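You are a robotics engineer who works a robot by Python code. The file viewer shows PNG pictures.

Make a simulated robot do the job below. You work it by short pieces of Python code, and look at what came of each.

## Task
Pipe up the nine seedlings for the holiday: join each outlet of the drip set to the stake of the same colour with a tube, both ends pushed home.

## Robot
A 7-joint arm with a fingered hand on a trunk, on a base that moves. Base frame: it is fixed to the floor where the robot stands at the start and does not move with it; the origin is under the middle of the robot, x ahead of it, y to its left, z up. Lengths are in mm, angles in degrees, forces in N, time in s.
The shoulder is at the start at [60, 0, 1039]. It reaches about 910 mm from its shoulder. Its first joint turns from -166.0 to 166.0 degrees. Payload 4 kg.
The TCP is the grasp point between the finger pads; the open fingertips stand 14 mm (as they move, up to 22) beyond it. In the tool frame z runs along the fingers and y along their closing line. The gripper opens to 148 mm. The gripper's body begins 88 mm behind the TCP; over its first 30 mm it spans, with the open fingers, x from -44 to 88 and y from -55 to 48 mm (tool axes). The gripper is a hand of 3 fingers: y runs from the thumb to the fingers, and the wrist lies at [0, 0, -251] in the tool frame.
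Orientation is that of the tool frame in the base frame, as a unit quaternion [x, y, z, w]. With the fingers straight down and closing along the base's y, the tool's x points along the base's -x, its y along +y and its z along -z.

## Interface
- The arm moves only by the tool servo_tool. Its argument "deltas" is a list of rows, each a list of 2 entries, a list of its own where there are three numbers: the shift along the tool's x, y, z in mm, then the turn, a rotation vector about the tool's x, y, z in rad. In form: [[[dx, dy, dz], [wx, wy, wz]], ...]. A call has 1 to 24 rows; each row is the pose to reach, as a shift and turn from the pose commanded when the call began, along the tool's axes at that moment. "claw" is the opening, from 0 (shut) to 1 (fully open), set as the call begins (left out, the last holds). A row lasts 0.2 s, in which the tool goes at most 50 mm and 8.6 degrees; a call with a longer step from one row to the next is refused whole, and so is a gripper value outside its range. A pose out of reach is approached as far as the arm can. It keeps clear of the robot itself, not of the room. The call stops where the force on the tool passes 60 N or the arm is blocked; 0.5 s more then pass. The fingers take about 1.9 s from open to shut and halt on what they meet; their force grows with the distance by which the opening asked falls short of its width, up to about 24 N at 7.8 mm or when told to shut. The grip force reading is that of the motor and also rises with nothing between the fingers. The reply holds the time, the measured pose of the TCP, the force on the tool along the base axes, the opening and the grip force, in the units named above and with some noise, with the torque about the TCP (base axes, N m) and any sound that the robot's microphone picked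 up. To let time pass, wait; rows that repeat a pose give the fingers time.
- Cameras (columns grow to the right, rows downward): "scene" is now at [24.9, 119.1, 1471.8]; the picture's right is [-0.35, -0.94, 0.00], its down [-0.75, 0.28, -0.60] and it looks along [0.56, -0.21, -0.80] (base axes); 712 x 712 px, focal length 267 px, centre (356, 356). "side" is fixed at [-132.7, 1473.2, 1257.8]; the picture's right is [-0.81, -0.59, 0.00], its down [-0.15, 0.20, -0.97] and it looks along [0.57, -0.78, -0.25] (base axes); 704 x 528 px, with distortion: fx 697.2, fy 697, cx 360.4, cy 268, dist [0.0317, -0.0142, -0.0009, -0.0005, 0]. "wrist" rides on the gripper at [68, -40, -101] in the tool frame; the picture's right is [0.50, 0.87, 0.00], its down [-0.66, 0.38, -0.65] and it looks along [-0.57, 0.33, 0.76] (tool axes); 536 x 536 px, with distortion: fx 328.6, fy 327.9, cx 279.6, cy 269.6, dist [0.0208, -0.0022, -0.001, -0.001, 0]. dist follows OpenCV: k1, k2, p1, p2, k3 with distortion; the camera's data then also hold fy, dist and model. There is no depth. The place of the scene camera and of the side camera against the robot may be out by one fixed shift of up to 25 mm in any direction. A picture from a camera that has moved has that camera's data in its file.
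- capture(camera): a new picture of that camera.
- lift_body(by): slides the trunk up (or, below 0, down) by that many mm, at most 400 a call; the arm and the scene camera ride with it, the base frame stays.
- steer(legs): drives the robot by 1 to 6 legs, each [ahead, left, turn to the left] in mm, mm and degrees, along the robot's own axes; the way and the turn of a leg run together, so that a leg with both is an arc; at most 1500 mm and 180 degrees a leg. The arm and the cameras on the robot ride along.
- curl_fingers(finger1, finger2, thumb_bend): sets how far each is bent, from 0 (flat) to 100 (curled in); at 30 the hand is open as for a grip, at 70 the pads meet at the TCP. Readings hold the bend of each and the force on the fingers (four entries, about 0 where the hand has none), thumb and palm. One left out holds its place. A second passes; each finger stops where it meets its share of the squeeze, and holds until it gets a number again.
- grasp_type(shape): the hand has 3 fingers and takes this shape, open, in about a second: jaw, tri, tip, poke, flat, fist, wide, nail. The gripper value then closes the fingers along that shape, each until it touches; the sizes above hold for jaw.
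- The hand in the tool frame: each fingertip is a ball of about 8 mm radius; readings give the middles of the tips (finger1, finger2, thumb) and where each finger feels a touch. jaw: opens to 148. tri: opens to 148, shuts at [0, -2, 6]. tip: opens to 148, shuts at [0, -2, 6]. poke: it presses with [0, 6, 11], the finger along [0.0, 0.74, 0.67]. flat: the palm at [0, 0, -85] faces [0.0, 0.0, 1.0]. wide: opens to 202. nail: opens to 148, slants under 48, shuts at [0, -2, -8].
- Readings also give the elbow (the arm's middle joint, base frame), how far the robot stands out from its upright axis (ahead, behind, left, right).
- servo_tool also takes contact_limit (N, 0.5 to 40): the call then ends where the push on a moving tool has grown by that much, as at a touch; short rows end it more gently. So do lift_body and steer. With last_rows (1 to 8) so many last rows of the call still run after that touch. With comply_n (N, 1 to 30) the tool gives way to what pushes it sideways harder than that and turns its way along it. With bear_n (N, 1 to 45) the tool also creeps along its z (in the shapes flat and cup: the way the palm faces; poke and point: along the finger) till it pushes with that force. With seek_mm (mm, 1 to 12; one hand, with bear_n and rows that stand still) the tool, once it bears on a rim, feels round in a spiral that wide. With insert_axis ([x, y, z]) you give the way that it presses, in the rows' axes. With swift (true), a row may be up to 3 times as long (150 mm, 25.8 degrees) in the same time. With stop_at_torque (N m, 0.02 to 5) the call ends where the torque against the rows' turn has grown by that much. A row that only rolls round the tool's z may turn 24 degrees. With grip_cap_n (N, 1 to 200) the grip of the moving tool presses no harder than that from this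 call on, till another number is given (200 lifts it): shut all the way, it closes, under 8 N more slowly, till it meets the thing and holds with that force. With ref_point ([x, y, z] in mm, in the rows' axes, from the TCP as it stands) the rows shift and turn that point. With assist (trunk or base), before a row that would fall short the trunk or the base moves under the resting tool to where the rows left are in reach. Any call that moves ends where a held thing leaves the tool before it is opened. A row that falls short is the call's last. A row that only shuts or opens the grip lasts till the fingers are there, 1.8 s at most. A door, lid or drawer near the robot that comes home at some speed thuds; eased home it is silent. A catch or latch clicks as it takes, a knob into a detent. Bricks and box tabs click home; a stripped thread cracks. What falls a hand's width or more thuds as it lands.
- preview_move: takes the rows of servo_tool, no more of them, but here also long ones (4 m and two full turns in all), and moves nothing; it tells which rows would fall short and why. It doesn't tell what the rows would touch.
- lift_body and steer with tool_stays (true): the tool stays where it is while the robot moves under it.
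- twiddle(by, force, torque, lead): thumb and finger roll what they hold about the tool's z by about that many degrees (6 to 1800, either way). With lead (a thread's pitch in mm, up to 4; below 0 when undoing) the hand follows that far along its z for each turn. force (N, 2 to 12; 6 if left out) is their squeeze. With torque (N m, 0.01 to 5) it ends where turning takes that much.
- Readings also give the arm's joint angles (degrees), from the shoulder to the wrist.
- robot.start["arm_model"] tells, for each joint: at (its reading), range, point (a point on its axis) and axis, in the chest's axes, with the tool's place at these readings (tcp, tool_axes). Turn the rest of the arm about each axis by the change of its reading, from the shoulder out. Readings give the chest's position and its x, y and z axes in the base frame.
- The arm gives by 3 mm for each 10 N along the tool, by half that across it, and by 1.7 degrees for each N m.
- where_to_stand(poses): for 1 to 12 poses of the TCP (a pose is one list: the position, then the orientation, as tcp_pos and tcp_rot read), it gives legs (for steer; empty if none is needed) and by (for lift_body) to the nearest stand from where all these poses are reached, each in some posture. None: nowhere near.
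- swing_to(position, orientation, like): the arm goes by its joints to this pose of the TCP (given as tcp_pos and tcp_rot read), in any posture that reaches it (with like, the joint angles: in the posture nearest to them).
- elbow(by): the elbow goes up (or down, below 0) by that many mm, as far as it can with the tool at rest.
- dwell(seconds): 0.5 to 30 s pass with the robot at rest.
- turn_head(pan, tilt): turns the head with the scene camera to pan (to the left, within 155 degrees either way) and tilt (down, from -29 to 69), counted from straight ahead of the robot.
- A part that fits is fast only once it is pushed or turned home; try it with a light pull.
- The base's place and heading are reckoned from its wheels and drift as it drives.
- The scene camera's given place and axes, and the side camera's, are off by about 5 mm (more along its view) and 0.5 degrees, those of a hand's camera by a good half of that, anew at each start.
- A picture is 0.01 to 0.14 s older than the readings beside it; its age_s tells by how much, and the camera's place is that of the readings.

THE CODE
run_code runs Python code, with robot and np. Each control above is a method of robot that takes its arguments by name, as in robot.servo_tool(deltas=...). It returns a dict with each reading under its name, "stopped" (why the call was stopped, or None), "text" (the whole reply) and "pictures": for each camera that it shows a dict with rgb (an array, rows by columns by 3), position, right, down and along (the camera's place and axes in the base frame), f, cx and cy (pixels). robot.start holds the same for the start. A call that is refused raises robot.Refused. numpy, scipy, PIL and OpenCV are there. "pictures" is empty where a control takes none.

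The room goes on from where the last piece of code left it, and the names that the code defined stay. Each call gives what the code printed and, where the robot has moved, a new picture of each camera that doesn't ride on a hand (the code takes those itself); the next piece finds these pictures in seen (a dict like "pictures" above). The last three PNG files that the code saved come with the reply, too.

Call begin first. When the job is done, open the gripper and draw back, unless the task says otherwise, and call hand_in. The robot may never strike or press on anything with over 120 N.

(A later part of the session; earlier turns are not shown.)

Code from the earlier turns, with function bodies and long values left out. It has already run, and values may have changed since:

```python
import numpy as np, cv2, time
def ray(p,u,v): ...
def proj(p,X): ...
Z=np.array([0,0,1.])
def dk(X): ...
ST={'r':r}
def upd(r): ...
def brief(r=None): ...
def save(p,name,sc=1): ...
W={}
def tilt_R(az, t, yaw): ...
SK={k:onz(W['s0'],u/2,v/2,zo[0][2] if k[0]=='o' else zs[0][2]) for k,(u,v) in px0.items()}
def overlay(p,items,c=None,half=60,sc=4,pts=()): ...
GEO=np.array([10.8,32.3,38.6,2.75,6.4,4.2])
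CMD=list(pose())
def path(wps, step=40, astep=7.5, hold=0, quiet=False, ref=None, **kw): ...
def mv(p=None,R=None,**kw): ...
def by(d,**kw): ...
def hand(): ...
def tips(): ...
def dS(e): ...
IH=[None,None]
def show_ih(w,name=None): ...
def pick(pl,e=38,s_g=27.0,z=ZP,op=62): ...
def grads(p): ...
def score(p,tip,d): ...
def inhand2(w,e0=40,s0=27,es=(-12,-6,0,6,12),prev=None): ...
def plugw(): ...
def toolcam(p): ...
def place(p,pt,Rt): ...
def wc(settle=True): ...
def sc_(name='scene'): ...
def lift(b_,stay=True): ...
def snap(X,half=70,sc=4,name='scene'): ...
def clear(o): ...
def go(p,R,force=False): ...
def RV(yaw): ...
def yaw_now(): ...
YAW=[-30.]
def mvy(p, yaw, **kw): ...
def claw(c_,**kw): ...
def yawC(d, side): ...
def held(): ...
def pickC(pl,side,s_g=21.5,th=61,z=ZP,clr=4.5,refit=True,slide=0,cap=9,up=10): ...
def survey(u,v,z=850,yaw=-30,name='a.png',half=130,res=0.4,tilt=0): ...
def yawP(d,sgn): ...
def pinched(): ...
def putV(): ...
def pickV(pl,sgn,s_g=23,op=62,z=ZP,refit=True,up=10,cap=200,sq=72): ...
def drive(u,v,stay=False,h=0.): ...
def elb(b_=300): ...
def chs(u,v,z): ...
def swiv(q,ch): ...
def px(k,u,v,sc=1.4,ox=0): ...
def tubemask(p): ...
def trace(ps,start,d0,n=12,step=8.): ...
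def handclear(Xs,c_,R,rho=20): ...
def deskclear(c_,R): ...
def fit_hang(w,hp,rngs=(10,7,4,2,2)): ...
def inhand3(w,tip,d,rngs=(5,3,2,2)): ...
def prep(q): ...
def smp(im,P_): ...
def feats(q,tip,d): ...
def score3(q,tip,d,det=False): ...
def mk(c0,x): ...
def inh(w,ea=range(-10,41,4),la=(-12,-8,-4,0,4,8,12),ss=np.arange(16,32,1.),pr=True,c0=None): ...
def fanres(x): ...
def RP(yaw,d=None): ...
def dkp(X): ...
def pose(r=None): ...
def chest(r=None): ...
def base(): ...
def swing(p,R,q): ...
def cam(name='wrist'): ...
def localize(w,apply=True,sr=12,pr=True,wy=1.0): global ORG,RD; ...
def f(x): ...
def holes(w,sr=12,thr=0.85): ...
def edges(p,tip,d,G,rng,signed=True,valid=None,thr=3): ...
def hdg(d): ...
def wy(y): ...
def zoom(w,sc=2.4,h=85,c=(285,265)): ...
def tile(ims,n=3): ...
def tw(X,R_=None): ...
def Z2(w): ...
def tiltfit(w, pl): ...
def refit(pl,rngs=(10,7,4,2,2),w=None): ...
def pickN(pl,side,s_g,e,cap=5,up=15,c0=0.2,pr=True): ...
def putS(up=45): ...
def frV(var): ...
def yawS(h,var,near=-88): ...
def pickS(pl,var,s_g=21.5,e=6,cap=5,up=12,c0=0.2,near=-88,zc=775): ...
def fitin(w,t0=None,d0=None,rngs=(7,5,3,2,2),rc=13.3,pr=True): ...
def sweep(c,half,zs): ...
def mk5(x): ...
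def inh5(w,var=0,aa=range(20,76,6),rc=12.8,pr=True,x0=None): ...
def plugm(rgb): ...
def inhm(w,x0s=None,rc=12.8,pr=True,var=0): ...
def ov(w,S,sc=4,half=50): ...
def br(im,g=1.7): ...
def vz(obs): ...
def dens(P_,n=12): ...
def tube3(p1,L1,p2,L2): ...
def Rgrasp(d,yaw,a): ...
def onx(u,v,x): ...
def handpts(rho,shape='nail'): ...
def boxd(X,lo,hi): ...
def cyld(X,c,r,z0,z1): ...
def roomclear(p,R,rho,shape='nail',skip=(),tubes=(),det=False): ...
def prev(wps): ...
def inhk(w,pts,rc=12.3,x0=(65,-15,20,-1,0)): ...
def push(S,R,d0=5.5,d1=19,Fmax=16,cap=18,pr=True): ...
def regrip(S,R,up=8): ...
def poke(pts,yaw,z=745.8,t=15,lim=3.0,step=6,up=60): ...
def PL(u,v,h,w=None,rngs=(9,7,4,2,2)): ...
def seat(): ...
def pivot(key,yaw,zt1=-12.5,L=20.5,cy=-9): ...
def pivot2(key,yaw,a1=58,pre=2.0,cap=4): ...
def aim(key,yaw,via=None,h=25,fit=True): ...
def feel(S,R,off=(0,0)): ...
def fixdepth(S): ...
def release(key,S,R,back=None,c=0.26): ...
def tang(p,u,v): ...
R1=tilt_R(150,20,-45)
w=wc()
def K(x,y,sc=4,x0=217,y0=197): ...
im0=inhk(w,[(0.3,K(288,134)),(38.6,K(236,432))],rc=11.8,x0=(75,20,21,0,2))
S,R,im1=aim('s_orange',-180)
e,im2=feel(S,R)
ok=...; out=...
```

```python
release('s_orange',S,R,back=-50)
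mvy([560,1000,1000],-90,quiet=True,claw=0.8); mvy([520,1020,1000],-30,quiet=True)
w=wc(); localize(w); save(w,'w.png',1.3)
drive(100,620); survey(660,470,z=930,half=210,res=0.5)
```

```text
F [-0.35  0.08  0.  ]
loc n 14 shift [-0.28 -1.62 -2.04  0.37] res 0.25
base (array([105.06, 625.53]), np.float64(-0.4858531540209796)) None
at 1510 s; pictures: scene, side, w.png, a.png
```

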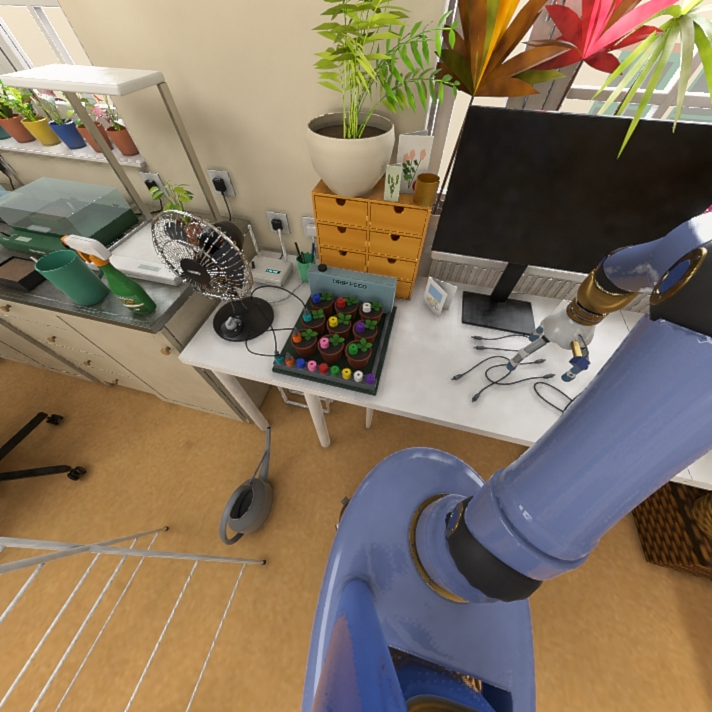

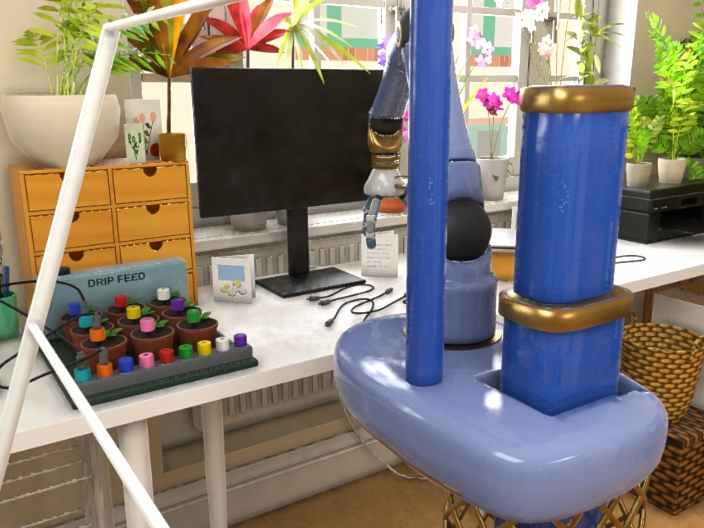

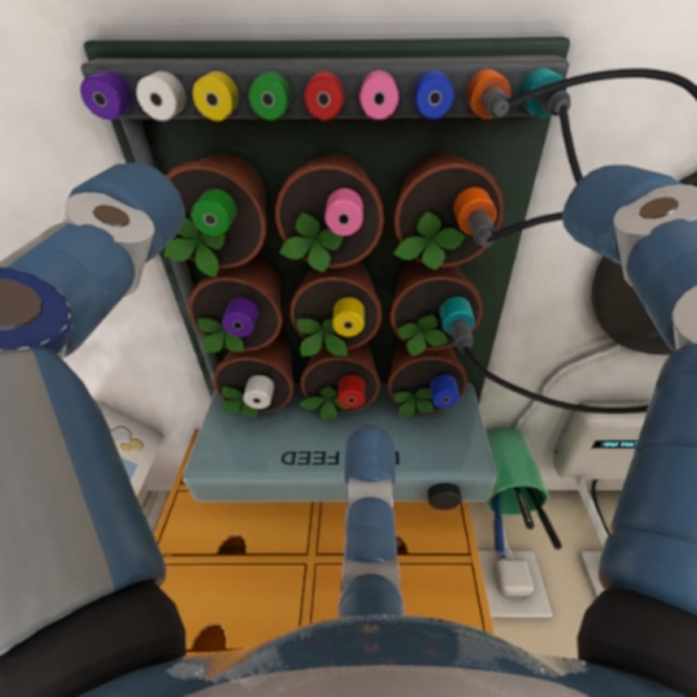

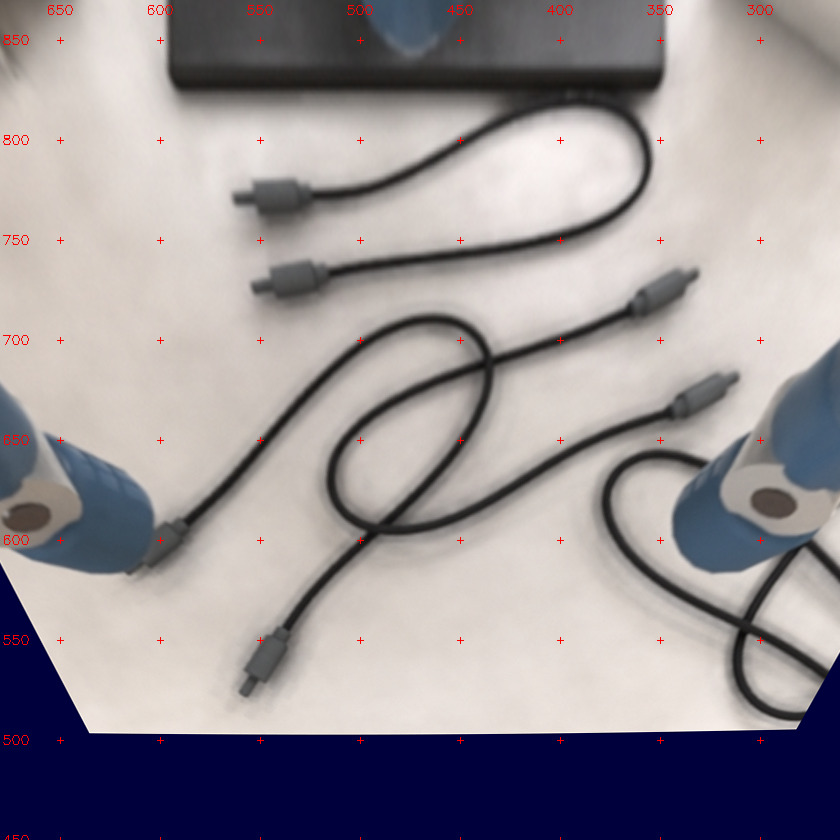

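```python
pl=PL(726,555,100)
if pickS(pl,0,s_g=23.3): save(seat(),'q.png')
```

```text
plug [725.9  554.11 742.4 ] 100.7 (0.24, [51])
refit [0.14 0.21 0.  ] 101.9 (0.01, [122])
t 1518.8 pos [734.3  532.95 736.26] F [0.67 0.48 1.1 ] w 29.7 gf 0.0 q [7, 61, -7, 68, 15, 55, -32] stop stopped in row 11: the force on the tool changed by as much as was asked; the commanded pose now lies on the row's line, as far along as the tool got 
  tips [[10.5, 7.2, -8.9], [-11.1, 7.9, -9.0], [0.0, -15.7, -7.9]] ff [1.5, 2.4, 0.0, 0.0, 3.5, 0.0] gf 3.8 touch [[9.0, 0.5, -4.2], [-8.1, 2.8, -8.3], [1.5, -10.9, -6.1]] F [-0.11  0.28  0.  ]
  tips [[7.3, 6.8, -10.3], [-8.7, 8.5, -9.0], [0.8, -14.9, -7.5]] ff [4.8, 6.1, 0.0, 0.0, 8.6, 0.0] gf 8.5 touch [[5.2, 1.4, -5.1], [-6.9, 2.3, -6.5], [1.4, -10.9, -6.2]] F [ 1.04  0.08 -0.6 ]
at 1527 s; pictures: scene, side, p.png, q.png
```

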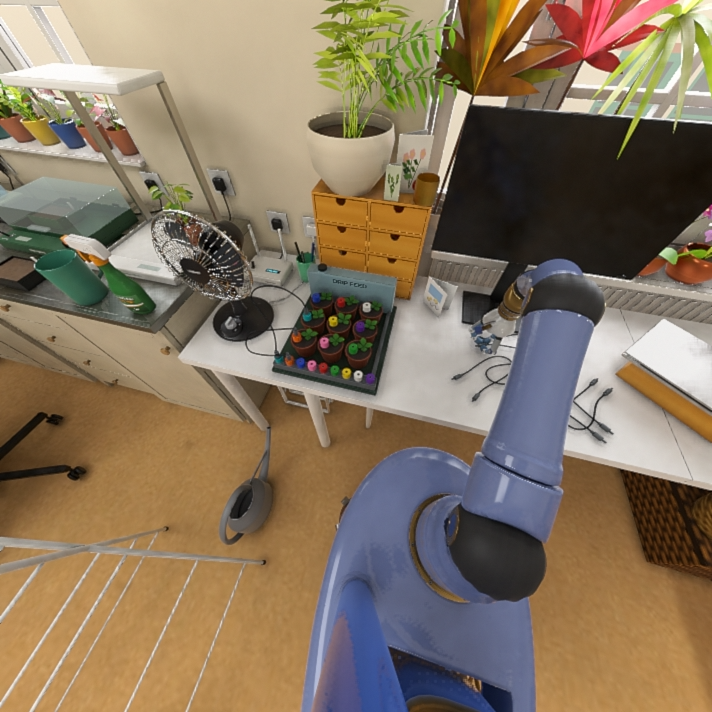

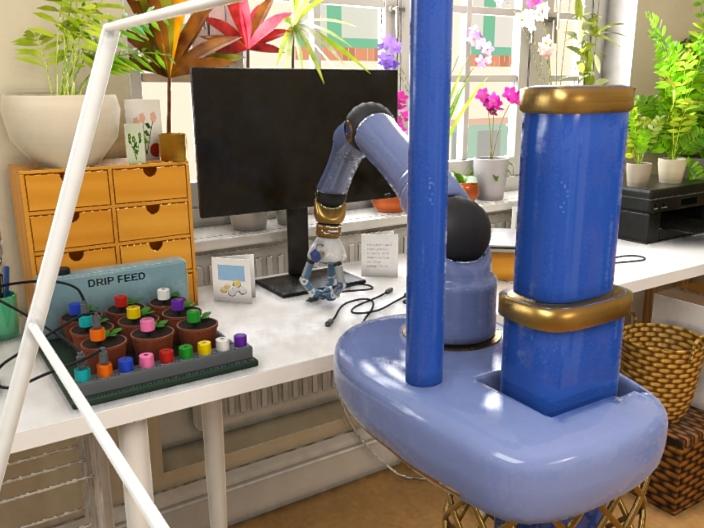

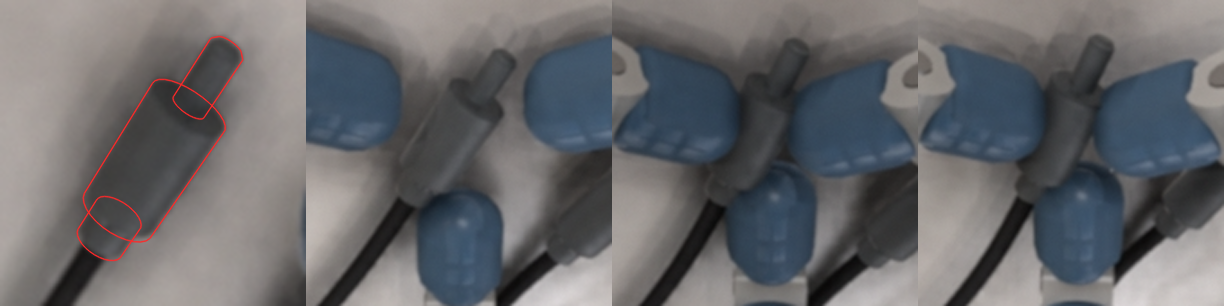

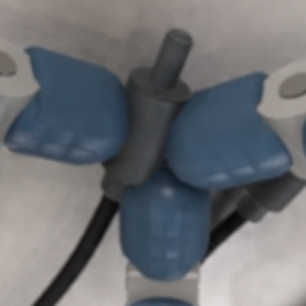

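```python
mvy([700,620,830],-75,step=25,quiet=True); mvy([600,720,850],-70,step=25,quiet=True)
drive(110,770,stay=True)
mvy([510,810,870],-80,step=25,quiet=True); mvy([560,930,880],-100,step=25,quiet=True)
print(pivot('s_green',-100,cy=-8))
```

```text
base (array([107.74, 774.5 ]), np.float64(-0.1858531540209789)) None
loc n 3 shift [-1.45 -0.74  0.01 -0.07] res 0.08
loc n 4 shift [-0.48  0.22  0.15 -0.19] res 0.73
pivot F [4.1, 5.8, 6.9, 5.3, 4.0, 4.8]
  tips [[9.1, 7.2, -9.4], [-6.0, 9.0, -10.0], [0.4, -14.1, -7.0]] ff [3.7, 6.6, 0.1, 0.0, 7.1, 0.0] gf 3.8 touch [[4.6, 1.4, -5.3], [-4.3, 3.8, -9.8], [1.9, -10.4, -6.1]] F [1.17 2.5  4.8 ]
  tips [[7.6, 6.4, -9.0], [-5.8, 8.4, -10.5], [0.4, -14.1, -7.0]] ff [8.7, 10.3, 0.0, 0.1, 13.6, 0.0] gf 11.9 touch [[4.5, 3.1, -6.2], [-4.0, 3.5, -7.7], [0.7, -10.3, -6.0]] F [ 0.26 -0.11  0.7 ]
inhand tip [21.37 -6.31 10.59] d [ 0.82 -0.12  0.56] x [34.14 -8.3  28.97 -3.16  3.43] err 31.0 r [13.  10.7 11.3] s [23.8 35.8 26.1] []
True
at 1554 s; pictures: scene, side, p.png
```

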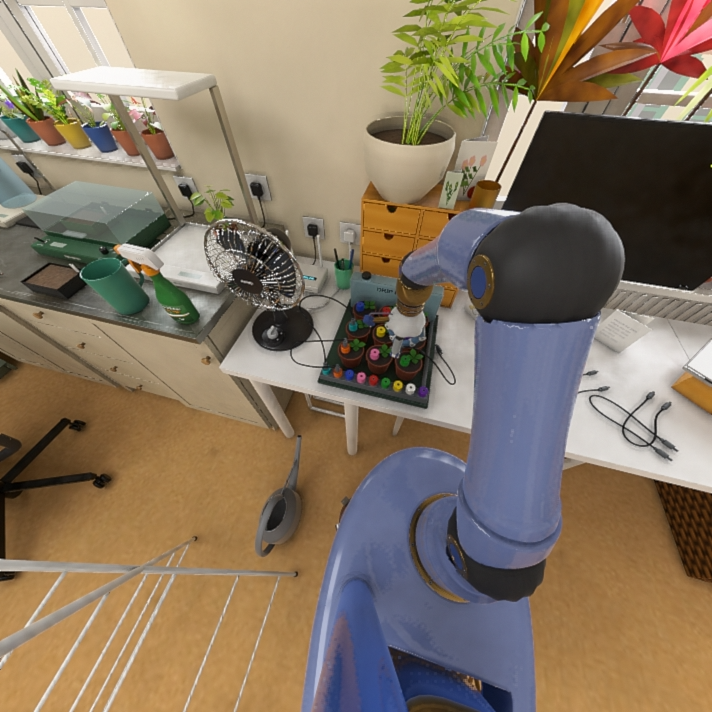

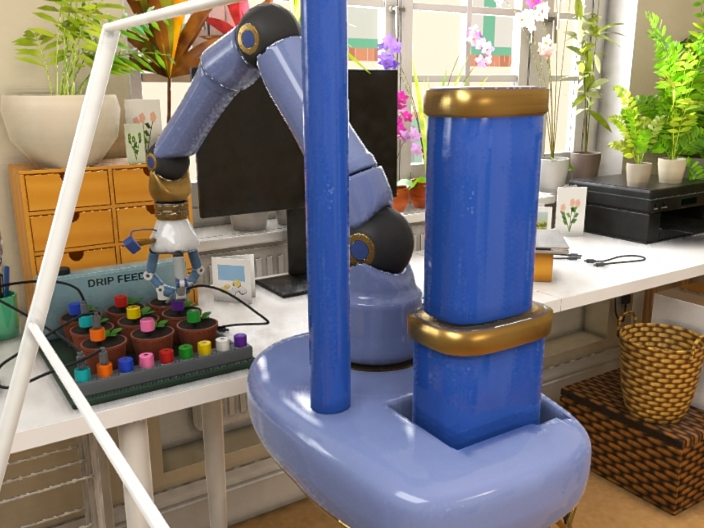

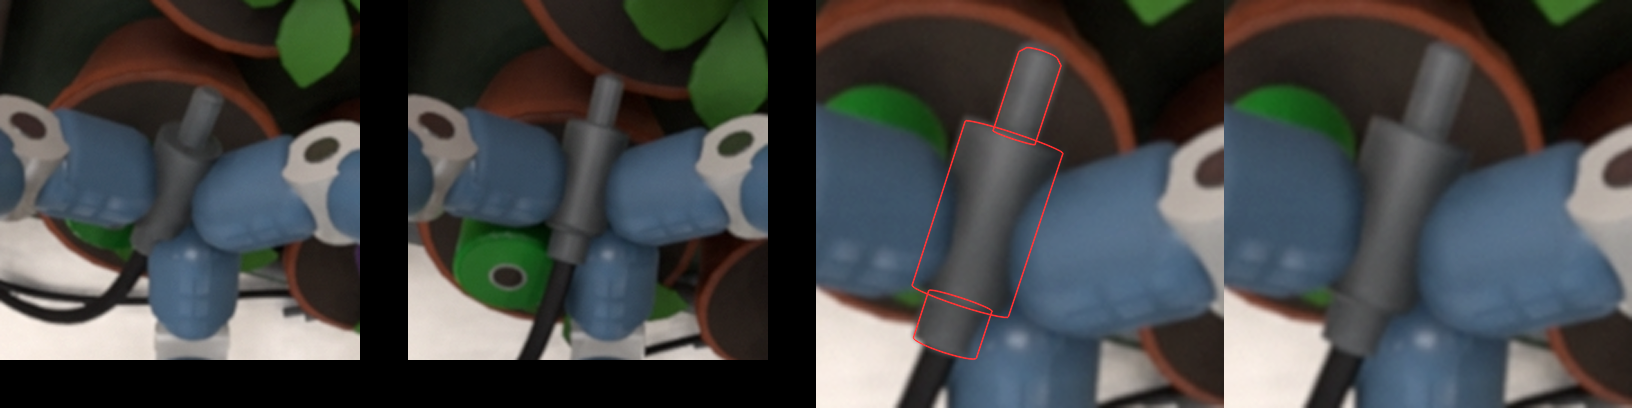

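```python
def scan(key,ys,tubes=()):
    S=SK[key]; print([(y,)+tuple(roomclear(S-[0,0,11]-RP(y)@IH[0],RP(y),(9,9,15),skip=(key,),tubes=tubes))+(roomclear(S-[0,0,11]-RP(y)@IH[0],RP(y),27,skip=(key,),tubes=tubes)[0],) for y in ys])
np.set_printoptions(legacy='1.25')
scan('o_blue',(-30,-15,0,15,30))
R=RP(-10); YAW[0]=-10
mv(np.array([560,900,950.]),RV(-60),step=25,quiet=True)
mv(np.array([570,800,1060.]),tilt_R(170,25,-20),step=25,quiet=True)
r=mv(np.array([560,740,1170.]),R,step=25); upd(robot.dwell(seconds=2)); hand()
```

```text
[(-30, -7.2, 'o_orange', 4, -10.0), (-15, 0.3, 'o_orange', 4, -2.2), (0, 5.8, 'plugo_orange', 18, 4.3), (15, 3.9, 'plugo_orange', 17, 2.3), (30, 3.9, 'plugo_orange', 17, 0.5)]
t 1559.7 pos [ 560.23  739.44 1169.8 ] F [-0.34 -0.24  0.9 ] w 8.4 gf 12.2 q [-18, -33, -16, 131, -24, 26, -64] stop None 
  tips [[7.6, 6.4, -9.0], [-5.8, 8.4, -10.5], [0.4, -14.1, -7.0]] ff [8.8, 10.9, 0.0, 0.0, 13.5, 0.1] gf 12.2 touch [[4.1, 3.0, -7.3], [-2.5, 3.8, -8.5], [0.8, -9.8, -6.7]] F [ 0.55 -0.86  0.2 ]
at 1562 s; pictures: scene, side
```

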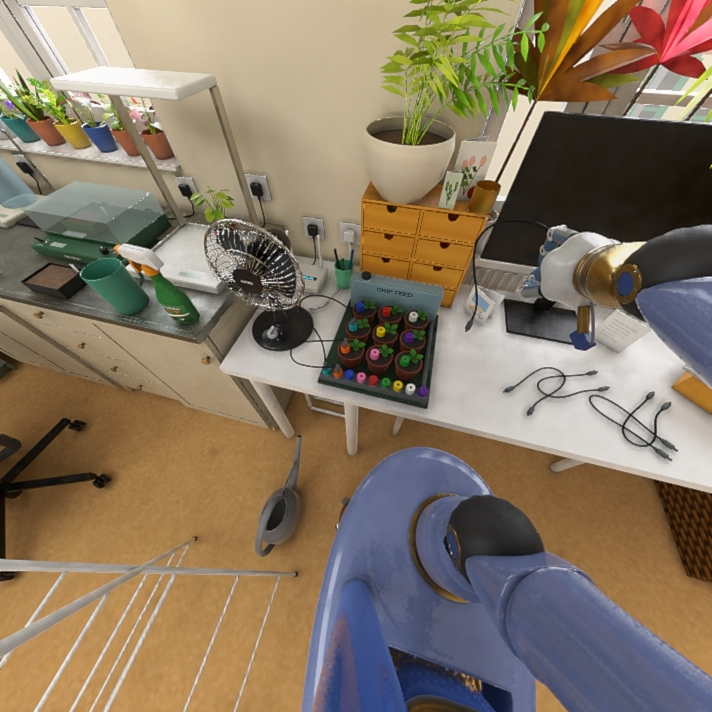

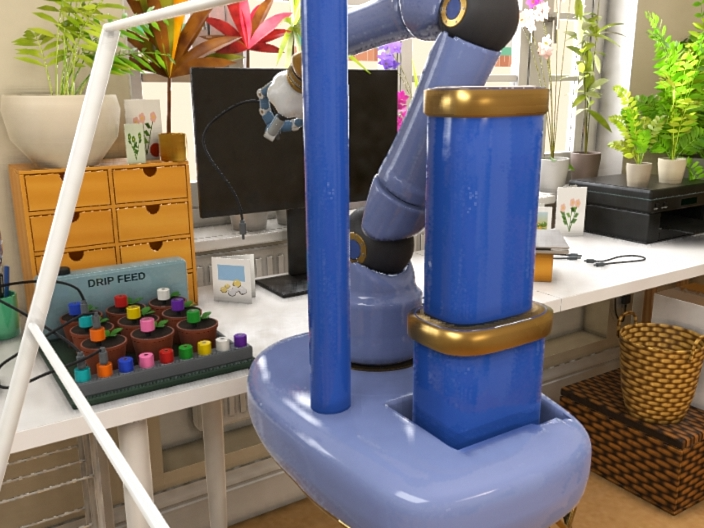

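```python
mv(np.array([540,740,1100.]),tilt_R(150,20,-50),step=25,quiet=True)
mv(np.array([520,740,1080.]),RV(-85),step=25,quiet=True); YAW[0]=-85; upd(robot.dwell(seconds=1.5))
out=[snap([540,720,850],half=120,sc=2.5)]
mv(np.array([510,760,980.]),step=15,quiet=True); out.append(snap([540,720,800],half=120,sc=2.5))
mv(np.array([480,860,890.]),step=15,quiet=True); mv(np.array([470,1000,860.]),RV(-70),step=15,quiet=True); YAW[0]=-70
save(tile(out),'p.png'); brief()
```

```text
t 1576.7 pos [ 468.79 1002.42  859.8 ] F [-0.99 -1.03  0.6 ] w 8.2 gf 11.7 q [-27, 18, 11, 122, -5, 41, 22] stop None
at 1577 s; pictures: scene, side, p.png
```

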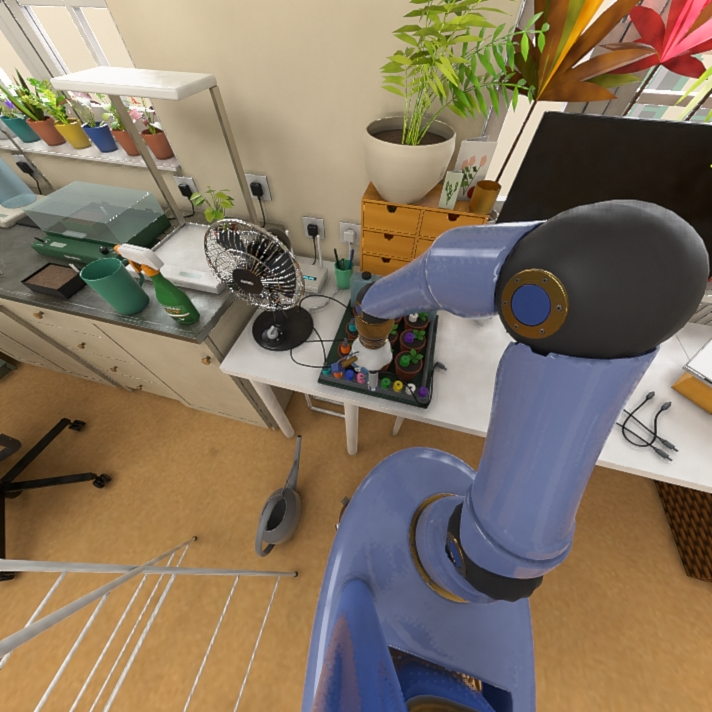

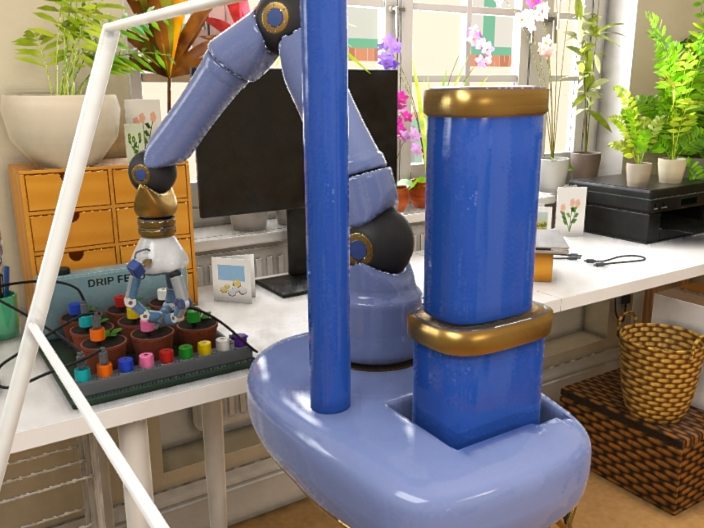

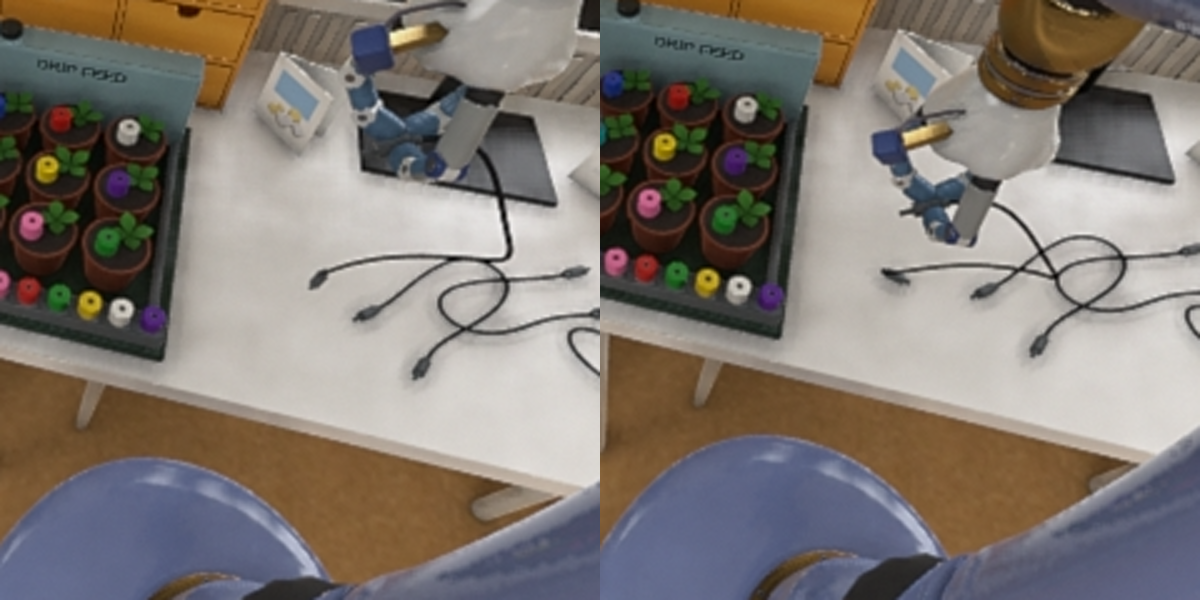

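```python
S,R,im1=aim('o_blue',6,via=[(480,1050,850)])
e,im2=feel(S,R); out=[im1,im2]
save(tile(out),'p.png')
```

```text
clear (4.8, 'plugo_orange', 17)
loc n 2 shift [ 2.94  0.53 -0.1   0.03] res 0.05
loc n 2 shift [-1.91 -0.56  1.01  0.03] res 0.07
  tips [[5.7, 6.5, -8.8], [-5.8, 8.4, -10.5], [-0.6, -14.6, -7.8]] ff [10.4, 11.9, 0.0, 0.0, 13.8, 0.0] gf 11.8 touch [[3.3, 4.5, -4.7], [-3.3, 3.9, -6.2], [0.0, -9.9, -6.4]] F [-0.67 -0.48  0.3 ]
t 1585.3 pos [ 502.11 1068.16  819.29] F [ 0.55 -0.86  1.5 ] w 8.3 gf 11.7 q [-62, 34, -1, 142, -130, 53, 95] stop stopped in row 7: the force on the tool changed by as much as was asked; the commanded pose now lies on the row's line, as far along as the tool got 
tip [0.4  0.47 0.9 ] F [ 0.55 -0.86  1.5 ]
at 1586 s; pictures: scene, side, p.png
```

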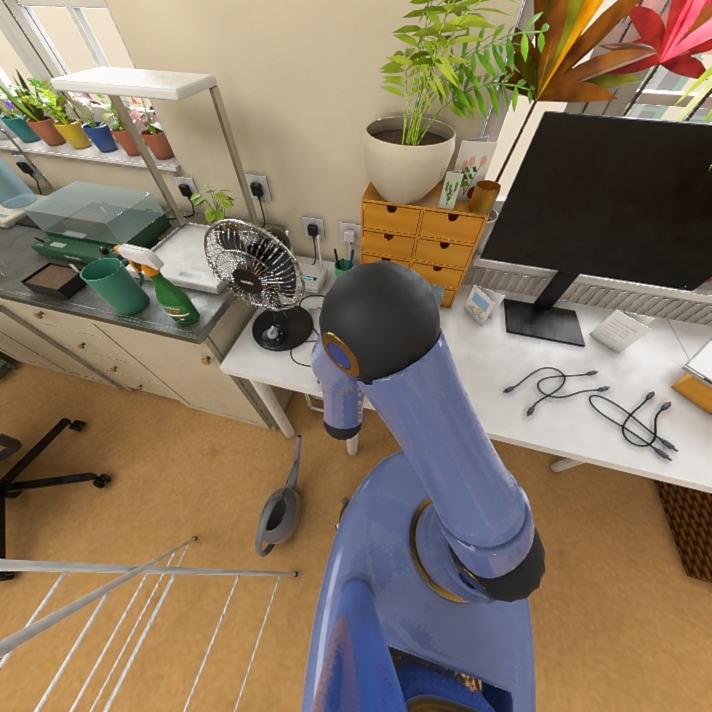

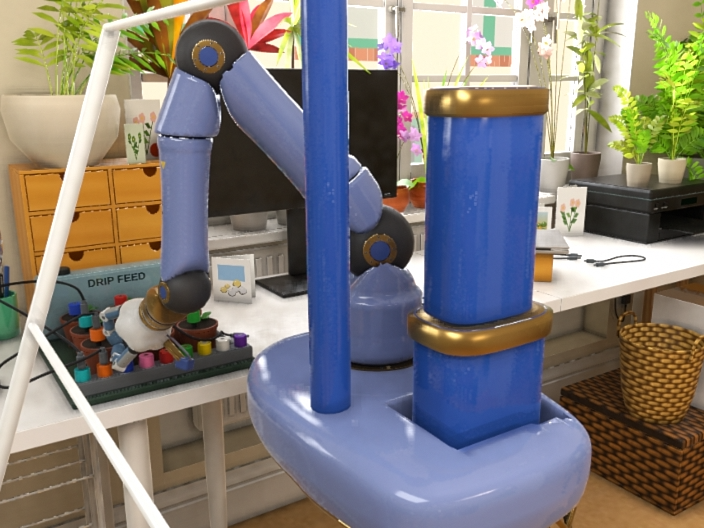

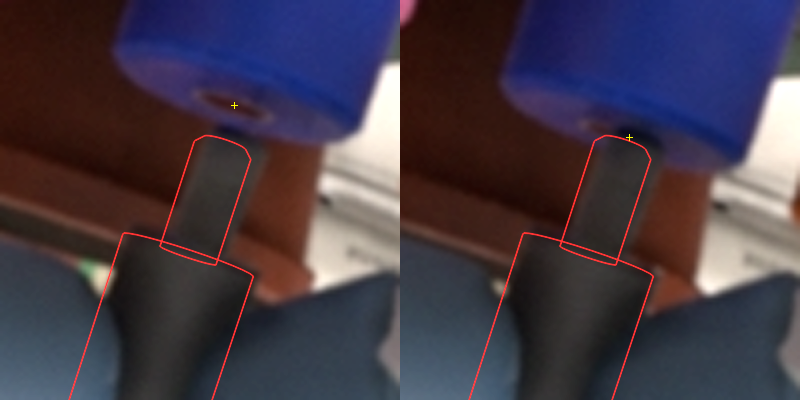

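```python
def tipfix(w,rng=8,pr=True):
    q=toolcam(w); sm=cv2.GaussianBlur(np.sqrt(w['rgb'].astype(np.float32)+4)*16,(0,0),0.7); P_,ax,lt=feats(q,IH[0],IH[1])
    ss=np.arange(2,9.1,1.); F_=[(P_(ss,GEO[3],90),lt,1),(P_(ss,GEO[3],-90),-lt,1),(P_(0.1,2.0,np.array([-40.,-20,0,20,40])),ax,1.0),(P_(GEO[0]+0.1,GEO[4],np.array([-60.,-50,-40,40,50,60])),ax,0.8)]
    bl=plugm(w['rgb'])[1]; best=[]
    for dx in np.arange(-rng,rng+.1,0.5):
        for dy in np.arange(-rng,rng+.1,0.5):
            o=np.array([dx,dy]); s_=-0.002*(dx*dx+dy*dy)
            for pts,n,k in F_:
                a=smp(sm,pts+o+1.2*n); b=smp(sm,pts+o-1.2*n); c=smp(sm,pts+o-2.5*n); gray=np.exp(-(c.std(1)/9)**2)*(c.mean(1)<190)
                s_+=k*(np.tanh(np.sqrt(((a-b)**2).mean(1))/22)*gray).mean()
            best.append((s_,dx,dy))
    s_,dx,dy=max(best); uv=proj(q,IH[0]); o,d=ray(q,uv[0]+dx,uv[1]+dy); new=o+d*np.linalg.norm(IH[0]-o)
    if pr: print('tipfix px',dx,dy,'score',round(s_,2),'mm',new-IH[0])
    IH[0]=new; return s_
by([0,0,3],step=3,quiet=True); tipfix(W['i'])
mv(S+[0,0,2.5],R,ref=IH[0],step=3,quiet=True); w=wc(); im1=br(ov(w,S),1.6)
e,im2=feel(S,R); save(tile([im1,im2]),'p.png')
```

```text
tipfix px 2.0 0.0 score 1.64 mm [ 0.39  0.62 -0.04]
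t 1589.0 pos [ 502.83 1067.69  819.09] F [1.15 0.35 2.2 ] w 8.3 gf 12.1 q [-62, 34, -1, 142, -131, 53, 95] stop stopped in row 6: the force on the tool changed by as much as was asked; the commanded pose now lies on the row's line, as far along as the tool got 
tip [0.8  0.57 0.48] F [1.15 0.35 2.2 ]
at 1589 s; pictures: scene, side, p.png
```

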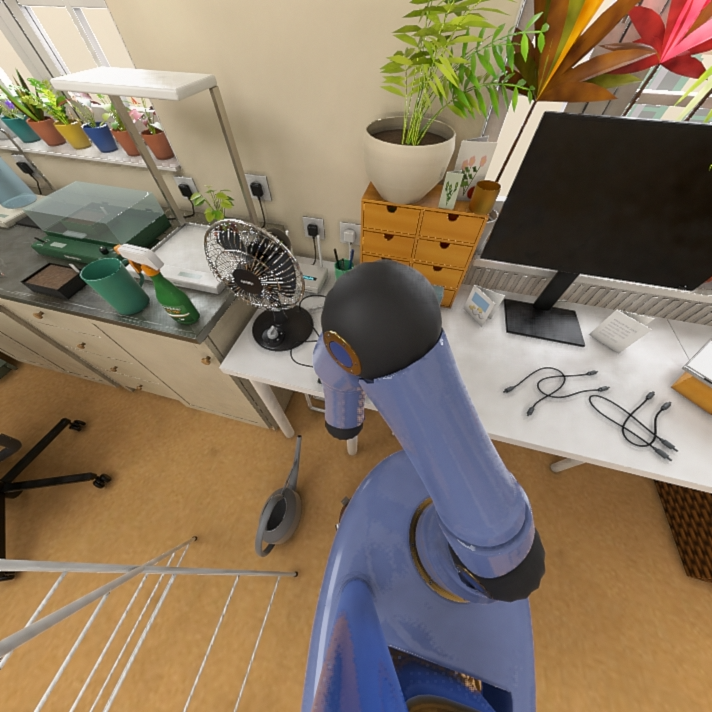

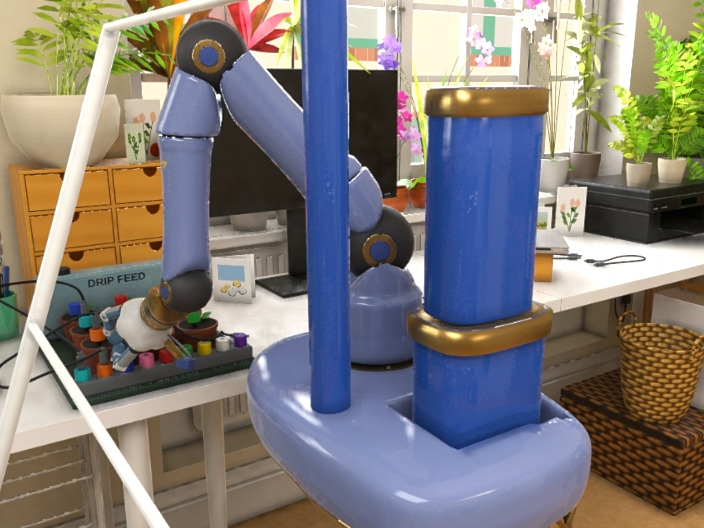

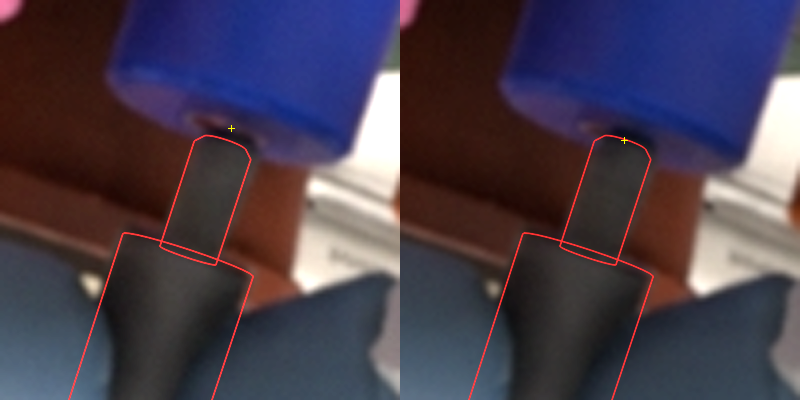

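```python
def search(S,R,offs):
    w=W['i']; f=np.r_[(S-w['position'])[:2],0]; f/=np.linalg.norm(f); rt=np.r_[w['right'][:2],0]; rt-=f*(rt@f); rt/=np.linalg.norm(rt); ims=[]
    for a,b in offs:
        o=a*rt+b*f
        mv(np.r_[(CMD[0]+CMD[1]@IH[0])[:2],S[2]+2.5],R,ref=IH[0],step=3,quiet=True); mv(S+o+[0,0,2.5],R,ref=IH[0],step=2,hold=1,quiet=True)
        r=path([(S+o+[0,0,-7],R)],ref=IH[0],step=0.8,contact_limit=3.0,quiet=True); e=tw(IH[0])-S; print((a,b),'tip',e)
        ims.append(br(ov(wc(),S),1.6))
        if e[2]<-1.8: IH[0]=IH[0]-R.T@o; return True,ims
    return False,ims
ok,ims=search(S,R,[(-1.6,0),(-1.6,2),(-1.6,-2)]); save(tile(ims),'p.png'); print(ok)
```

```text
t 1592.0 pos [ 502.27 1065.54  819.09] F [1.49 0.05 1.5 ] w 8.3 gf 11.9 q [-62, 34, 0, 142, -131, 54, 95] stop stopped in row 5: the force on the tool changed by as much as was asked; the commanded pose now lies on the row's line, as far along as the tool got 
(-1.6, 0) tip [ 0.35 -1.53  0.46]
t 1596.0 pos [ 505.71 1068.82  816.19] F [ 0.28  0.65 -0.9 ] w 7.8 gf 12.4 q [-61, 34, 0, 142, -132, 53, 95] stop stopped in row 9: the force on the tool changed by as much as was asked; the commanded pose now lies on the row's line, as far along as the tool got 
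(-1.6, 2) tip [ 3.63  1.69 -2.41]
True
at 1597 s; pictures: scene, side, p.png
```

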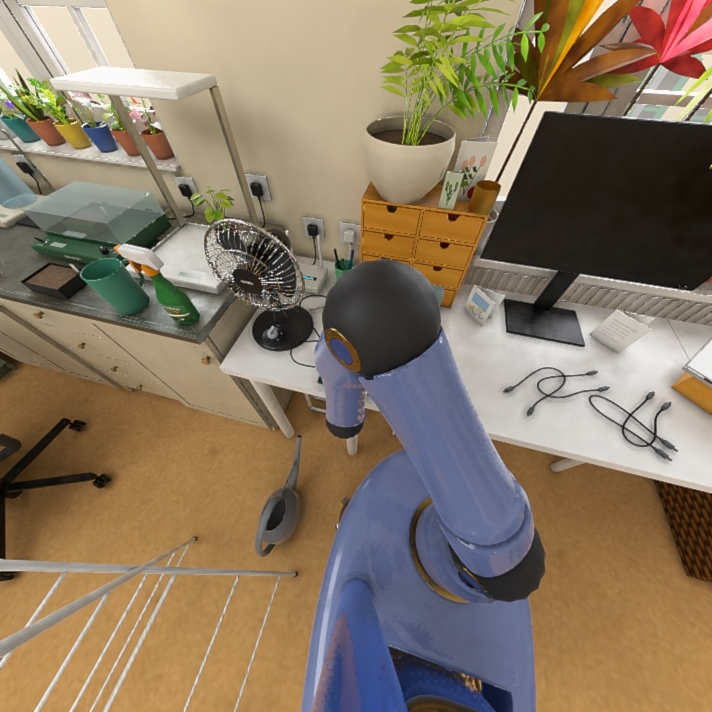

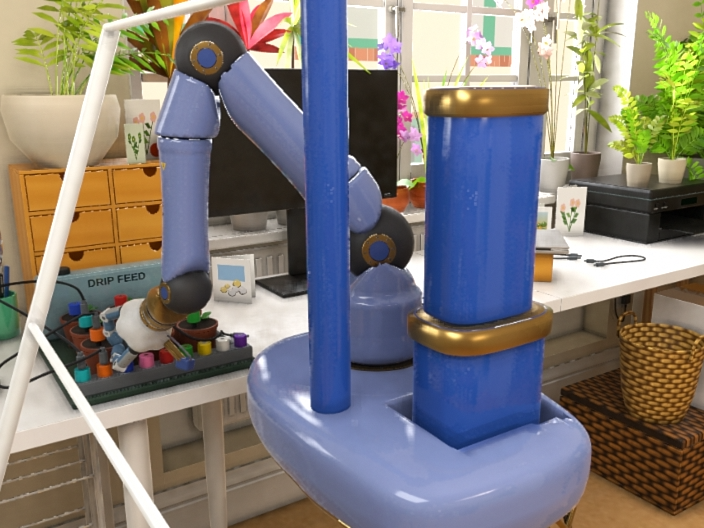

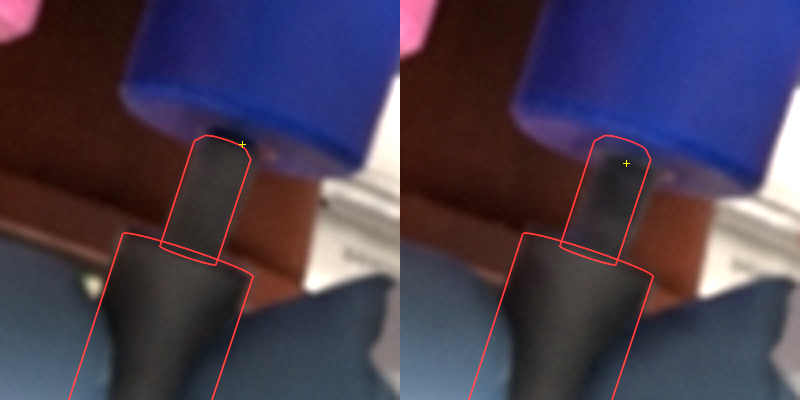

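```python
def recentre(S,R,g=0.7):
    upd(robot.dwell(seconds=0.5)); e=tw(IH[0])-S; e[2]=0; IH[0]=IH[0]-g*R.T@e
recentre(S,R)
ok=push(S,R,d0=4.5,d1=22); save(br(ov(wc(),S),1.6),'p.png')
```

```text
NO SNAP [(4.5, -2.6, 2.4), (6.0, -3.5, 5.5), (7.5, -5.1, 7.6), (9.0, -5.3, 10.0), (10.5, -4.8, 11.5), (12.0, -5.2, 18.1)] F [ 0.86  0.55 18.1 ]
  tips [[4.1, 8.3, -9.8], [-7.1, 7.8, -10.0], [-0.6, -14.6, -7.8]] ff [26.2, 26.0, 0.1, 0.0, 20.8, 0.0] gf 17.9 touch [[0.2, 5.7, -5.0], [-2.6, 5.7, -6.2], [1.0, -9.0, -5.2]] F [ 0.86  0.55 18.1 ]
at 1602 s; pictures: scene, side, p.png
```

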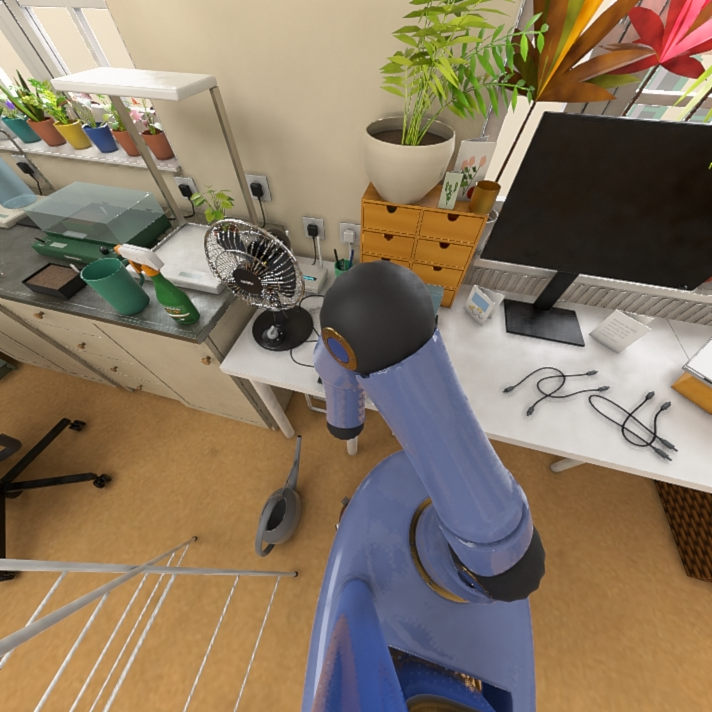

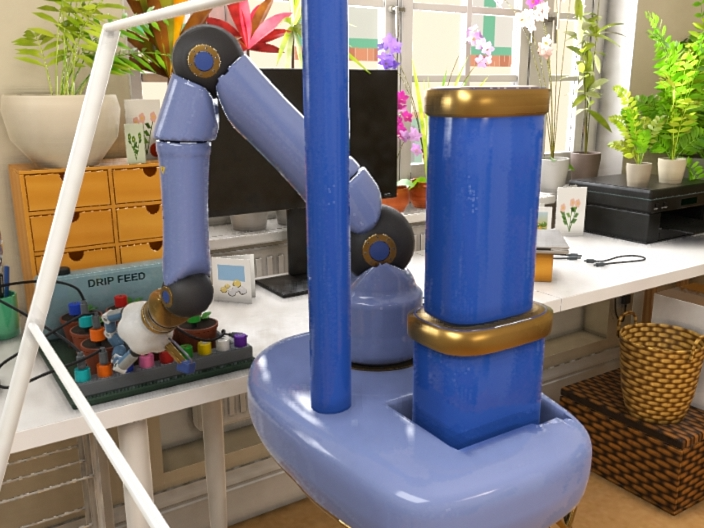

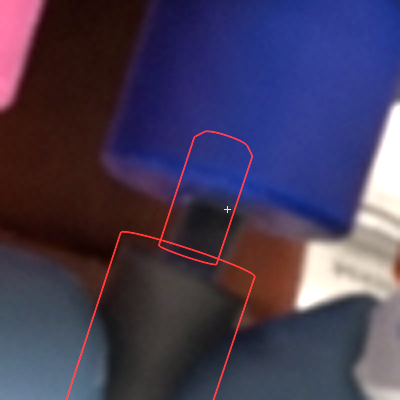

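```python
mv(S+[0,0,-6],R,ref=IH[0],step=2,hold=1,quiet=True); print(dk(ST['r']['contact_force']),ST['r']['moment'],tw(IH[0])-S)
out=[br(zoom(wc(),3,68,(295,235)),1.7)]
claw(0.15); w=wc(); hand(); 
out.append(br(overlay(w,[(S-[0,0,5],-Z)],c=(295,235),half=68,sc=3),1.7)); out.append(snap(S+[0,0,15],half=25,sc=8,name='side'))
save(tile(out),'p.png')
```

```text
[-0.26  0.11  0.3 ] [-0.02, 0.02, 0.0] [-0.64 -2.68 -4.22]
  tips [[16.5, 10.0, -7.2], [-17.7, 10.8, -7.9], [0.3, -19.2, -8.8]] ff [0.0, 0.0, 0.1, 0.1, 0.0, 0.0] gf 0.2 touch None F [-0.43 -0.28 -1.3 ]
at 1606 s; pictures: scene, side, p.png
```

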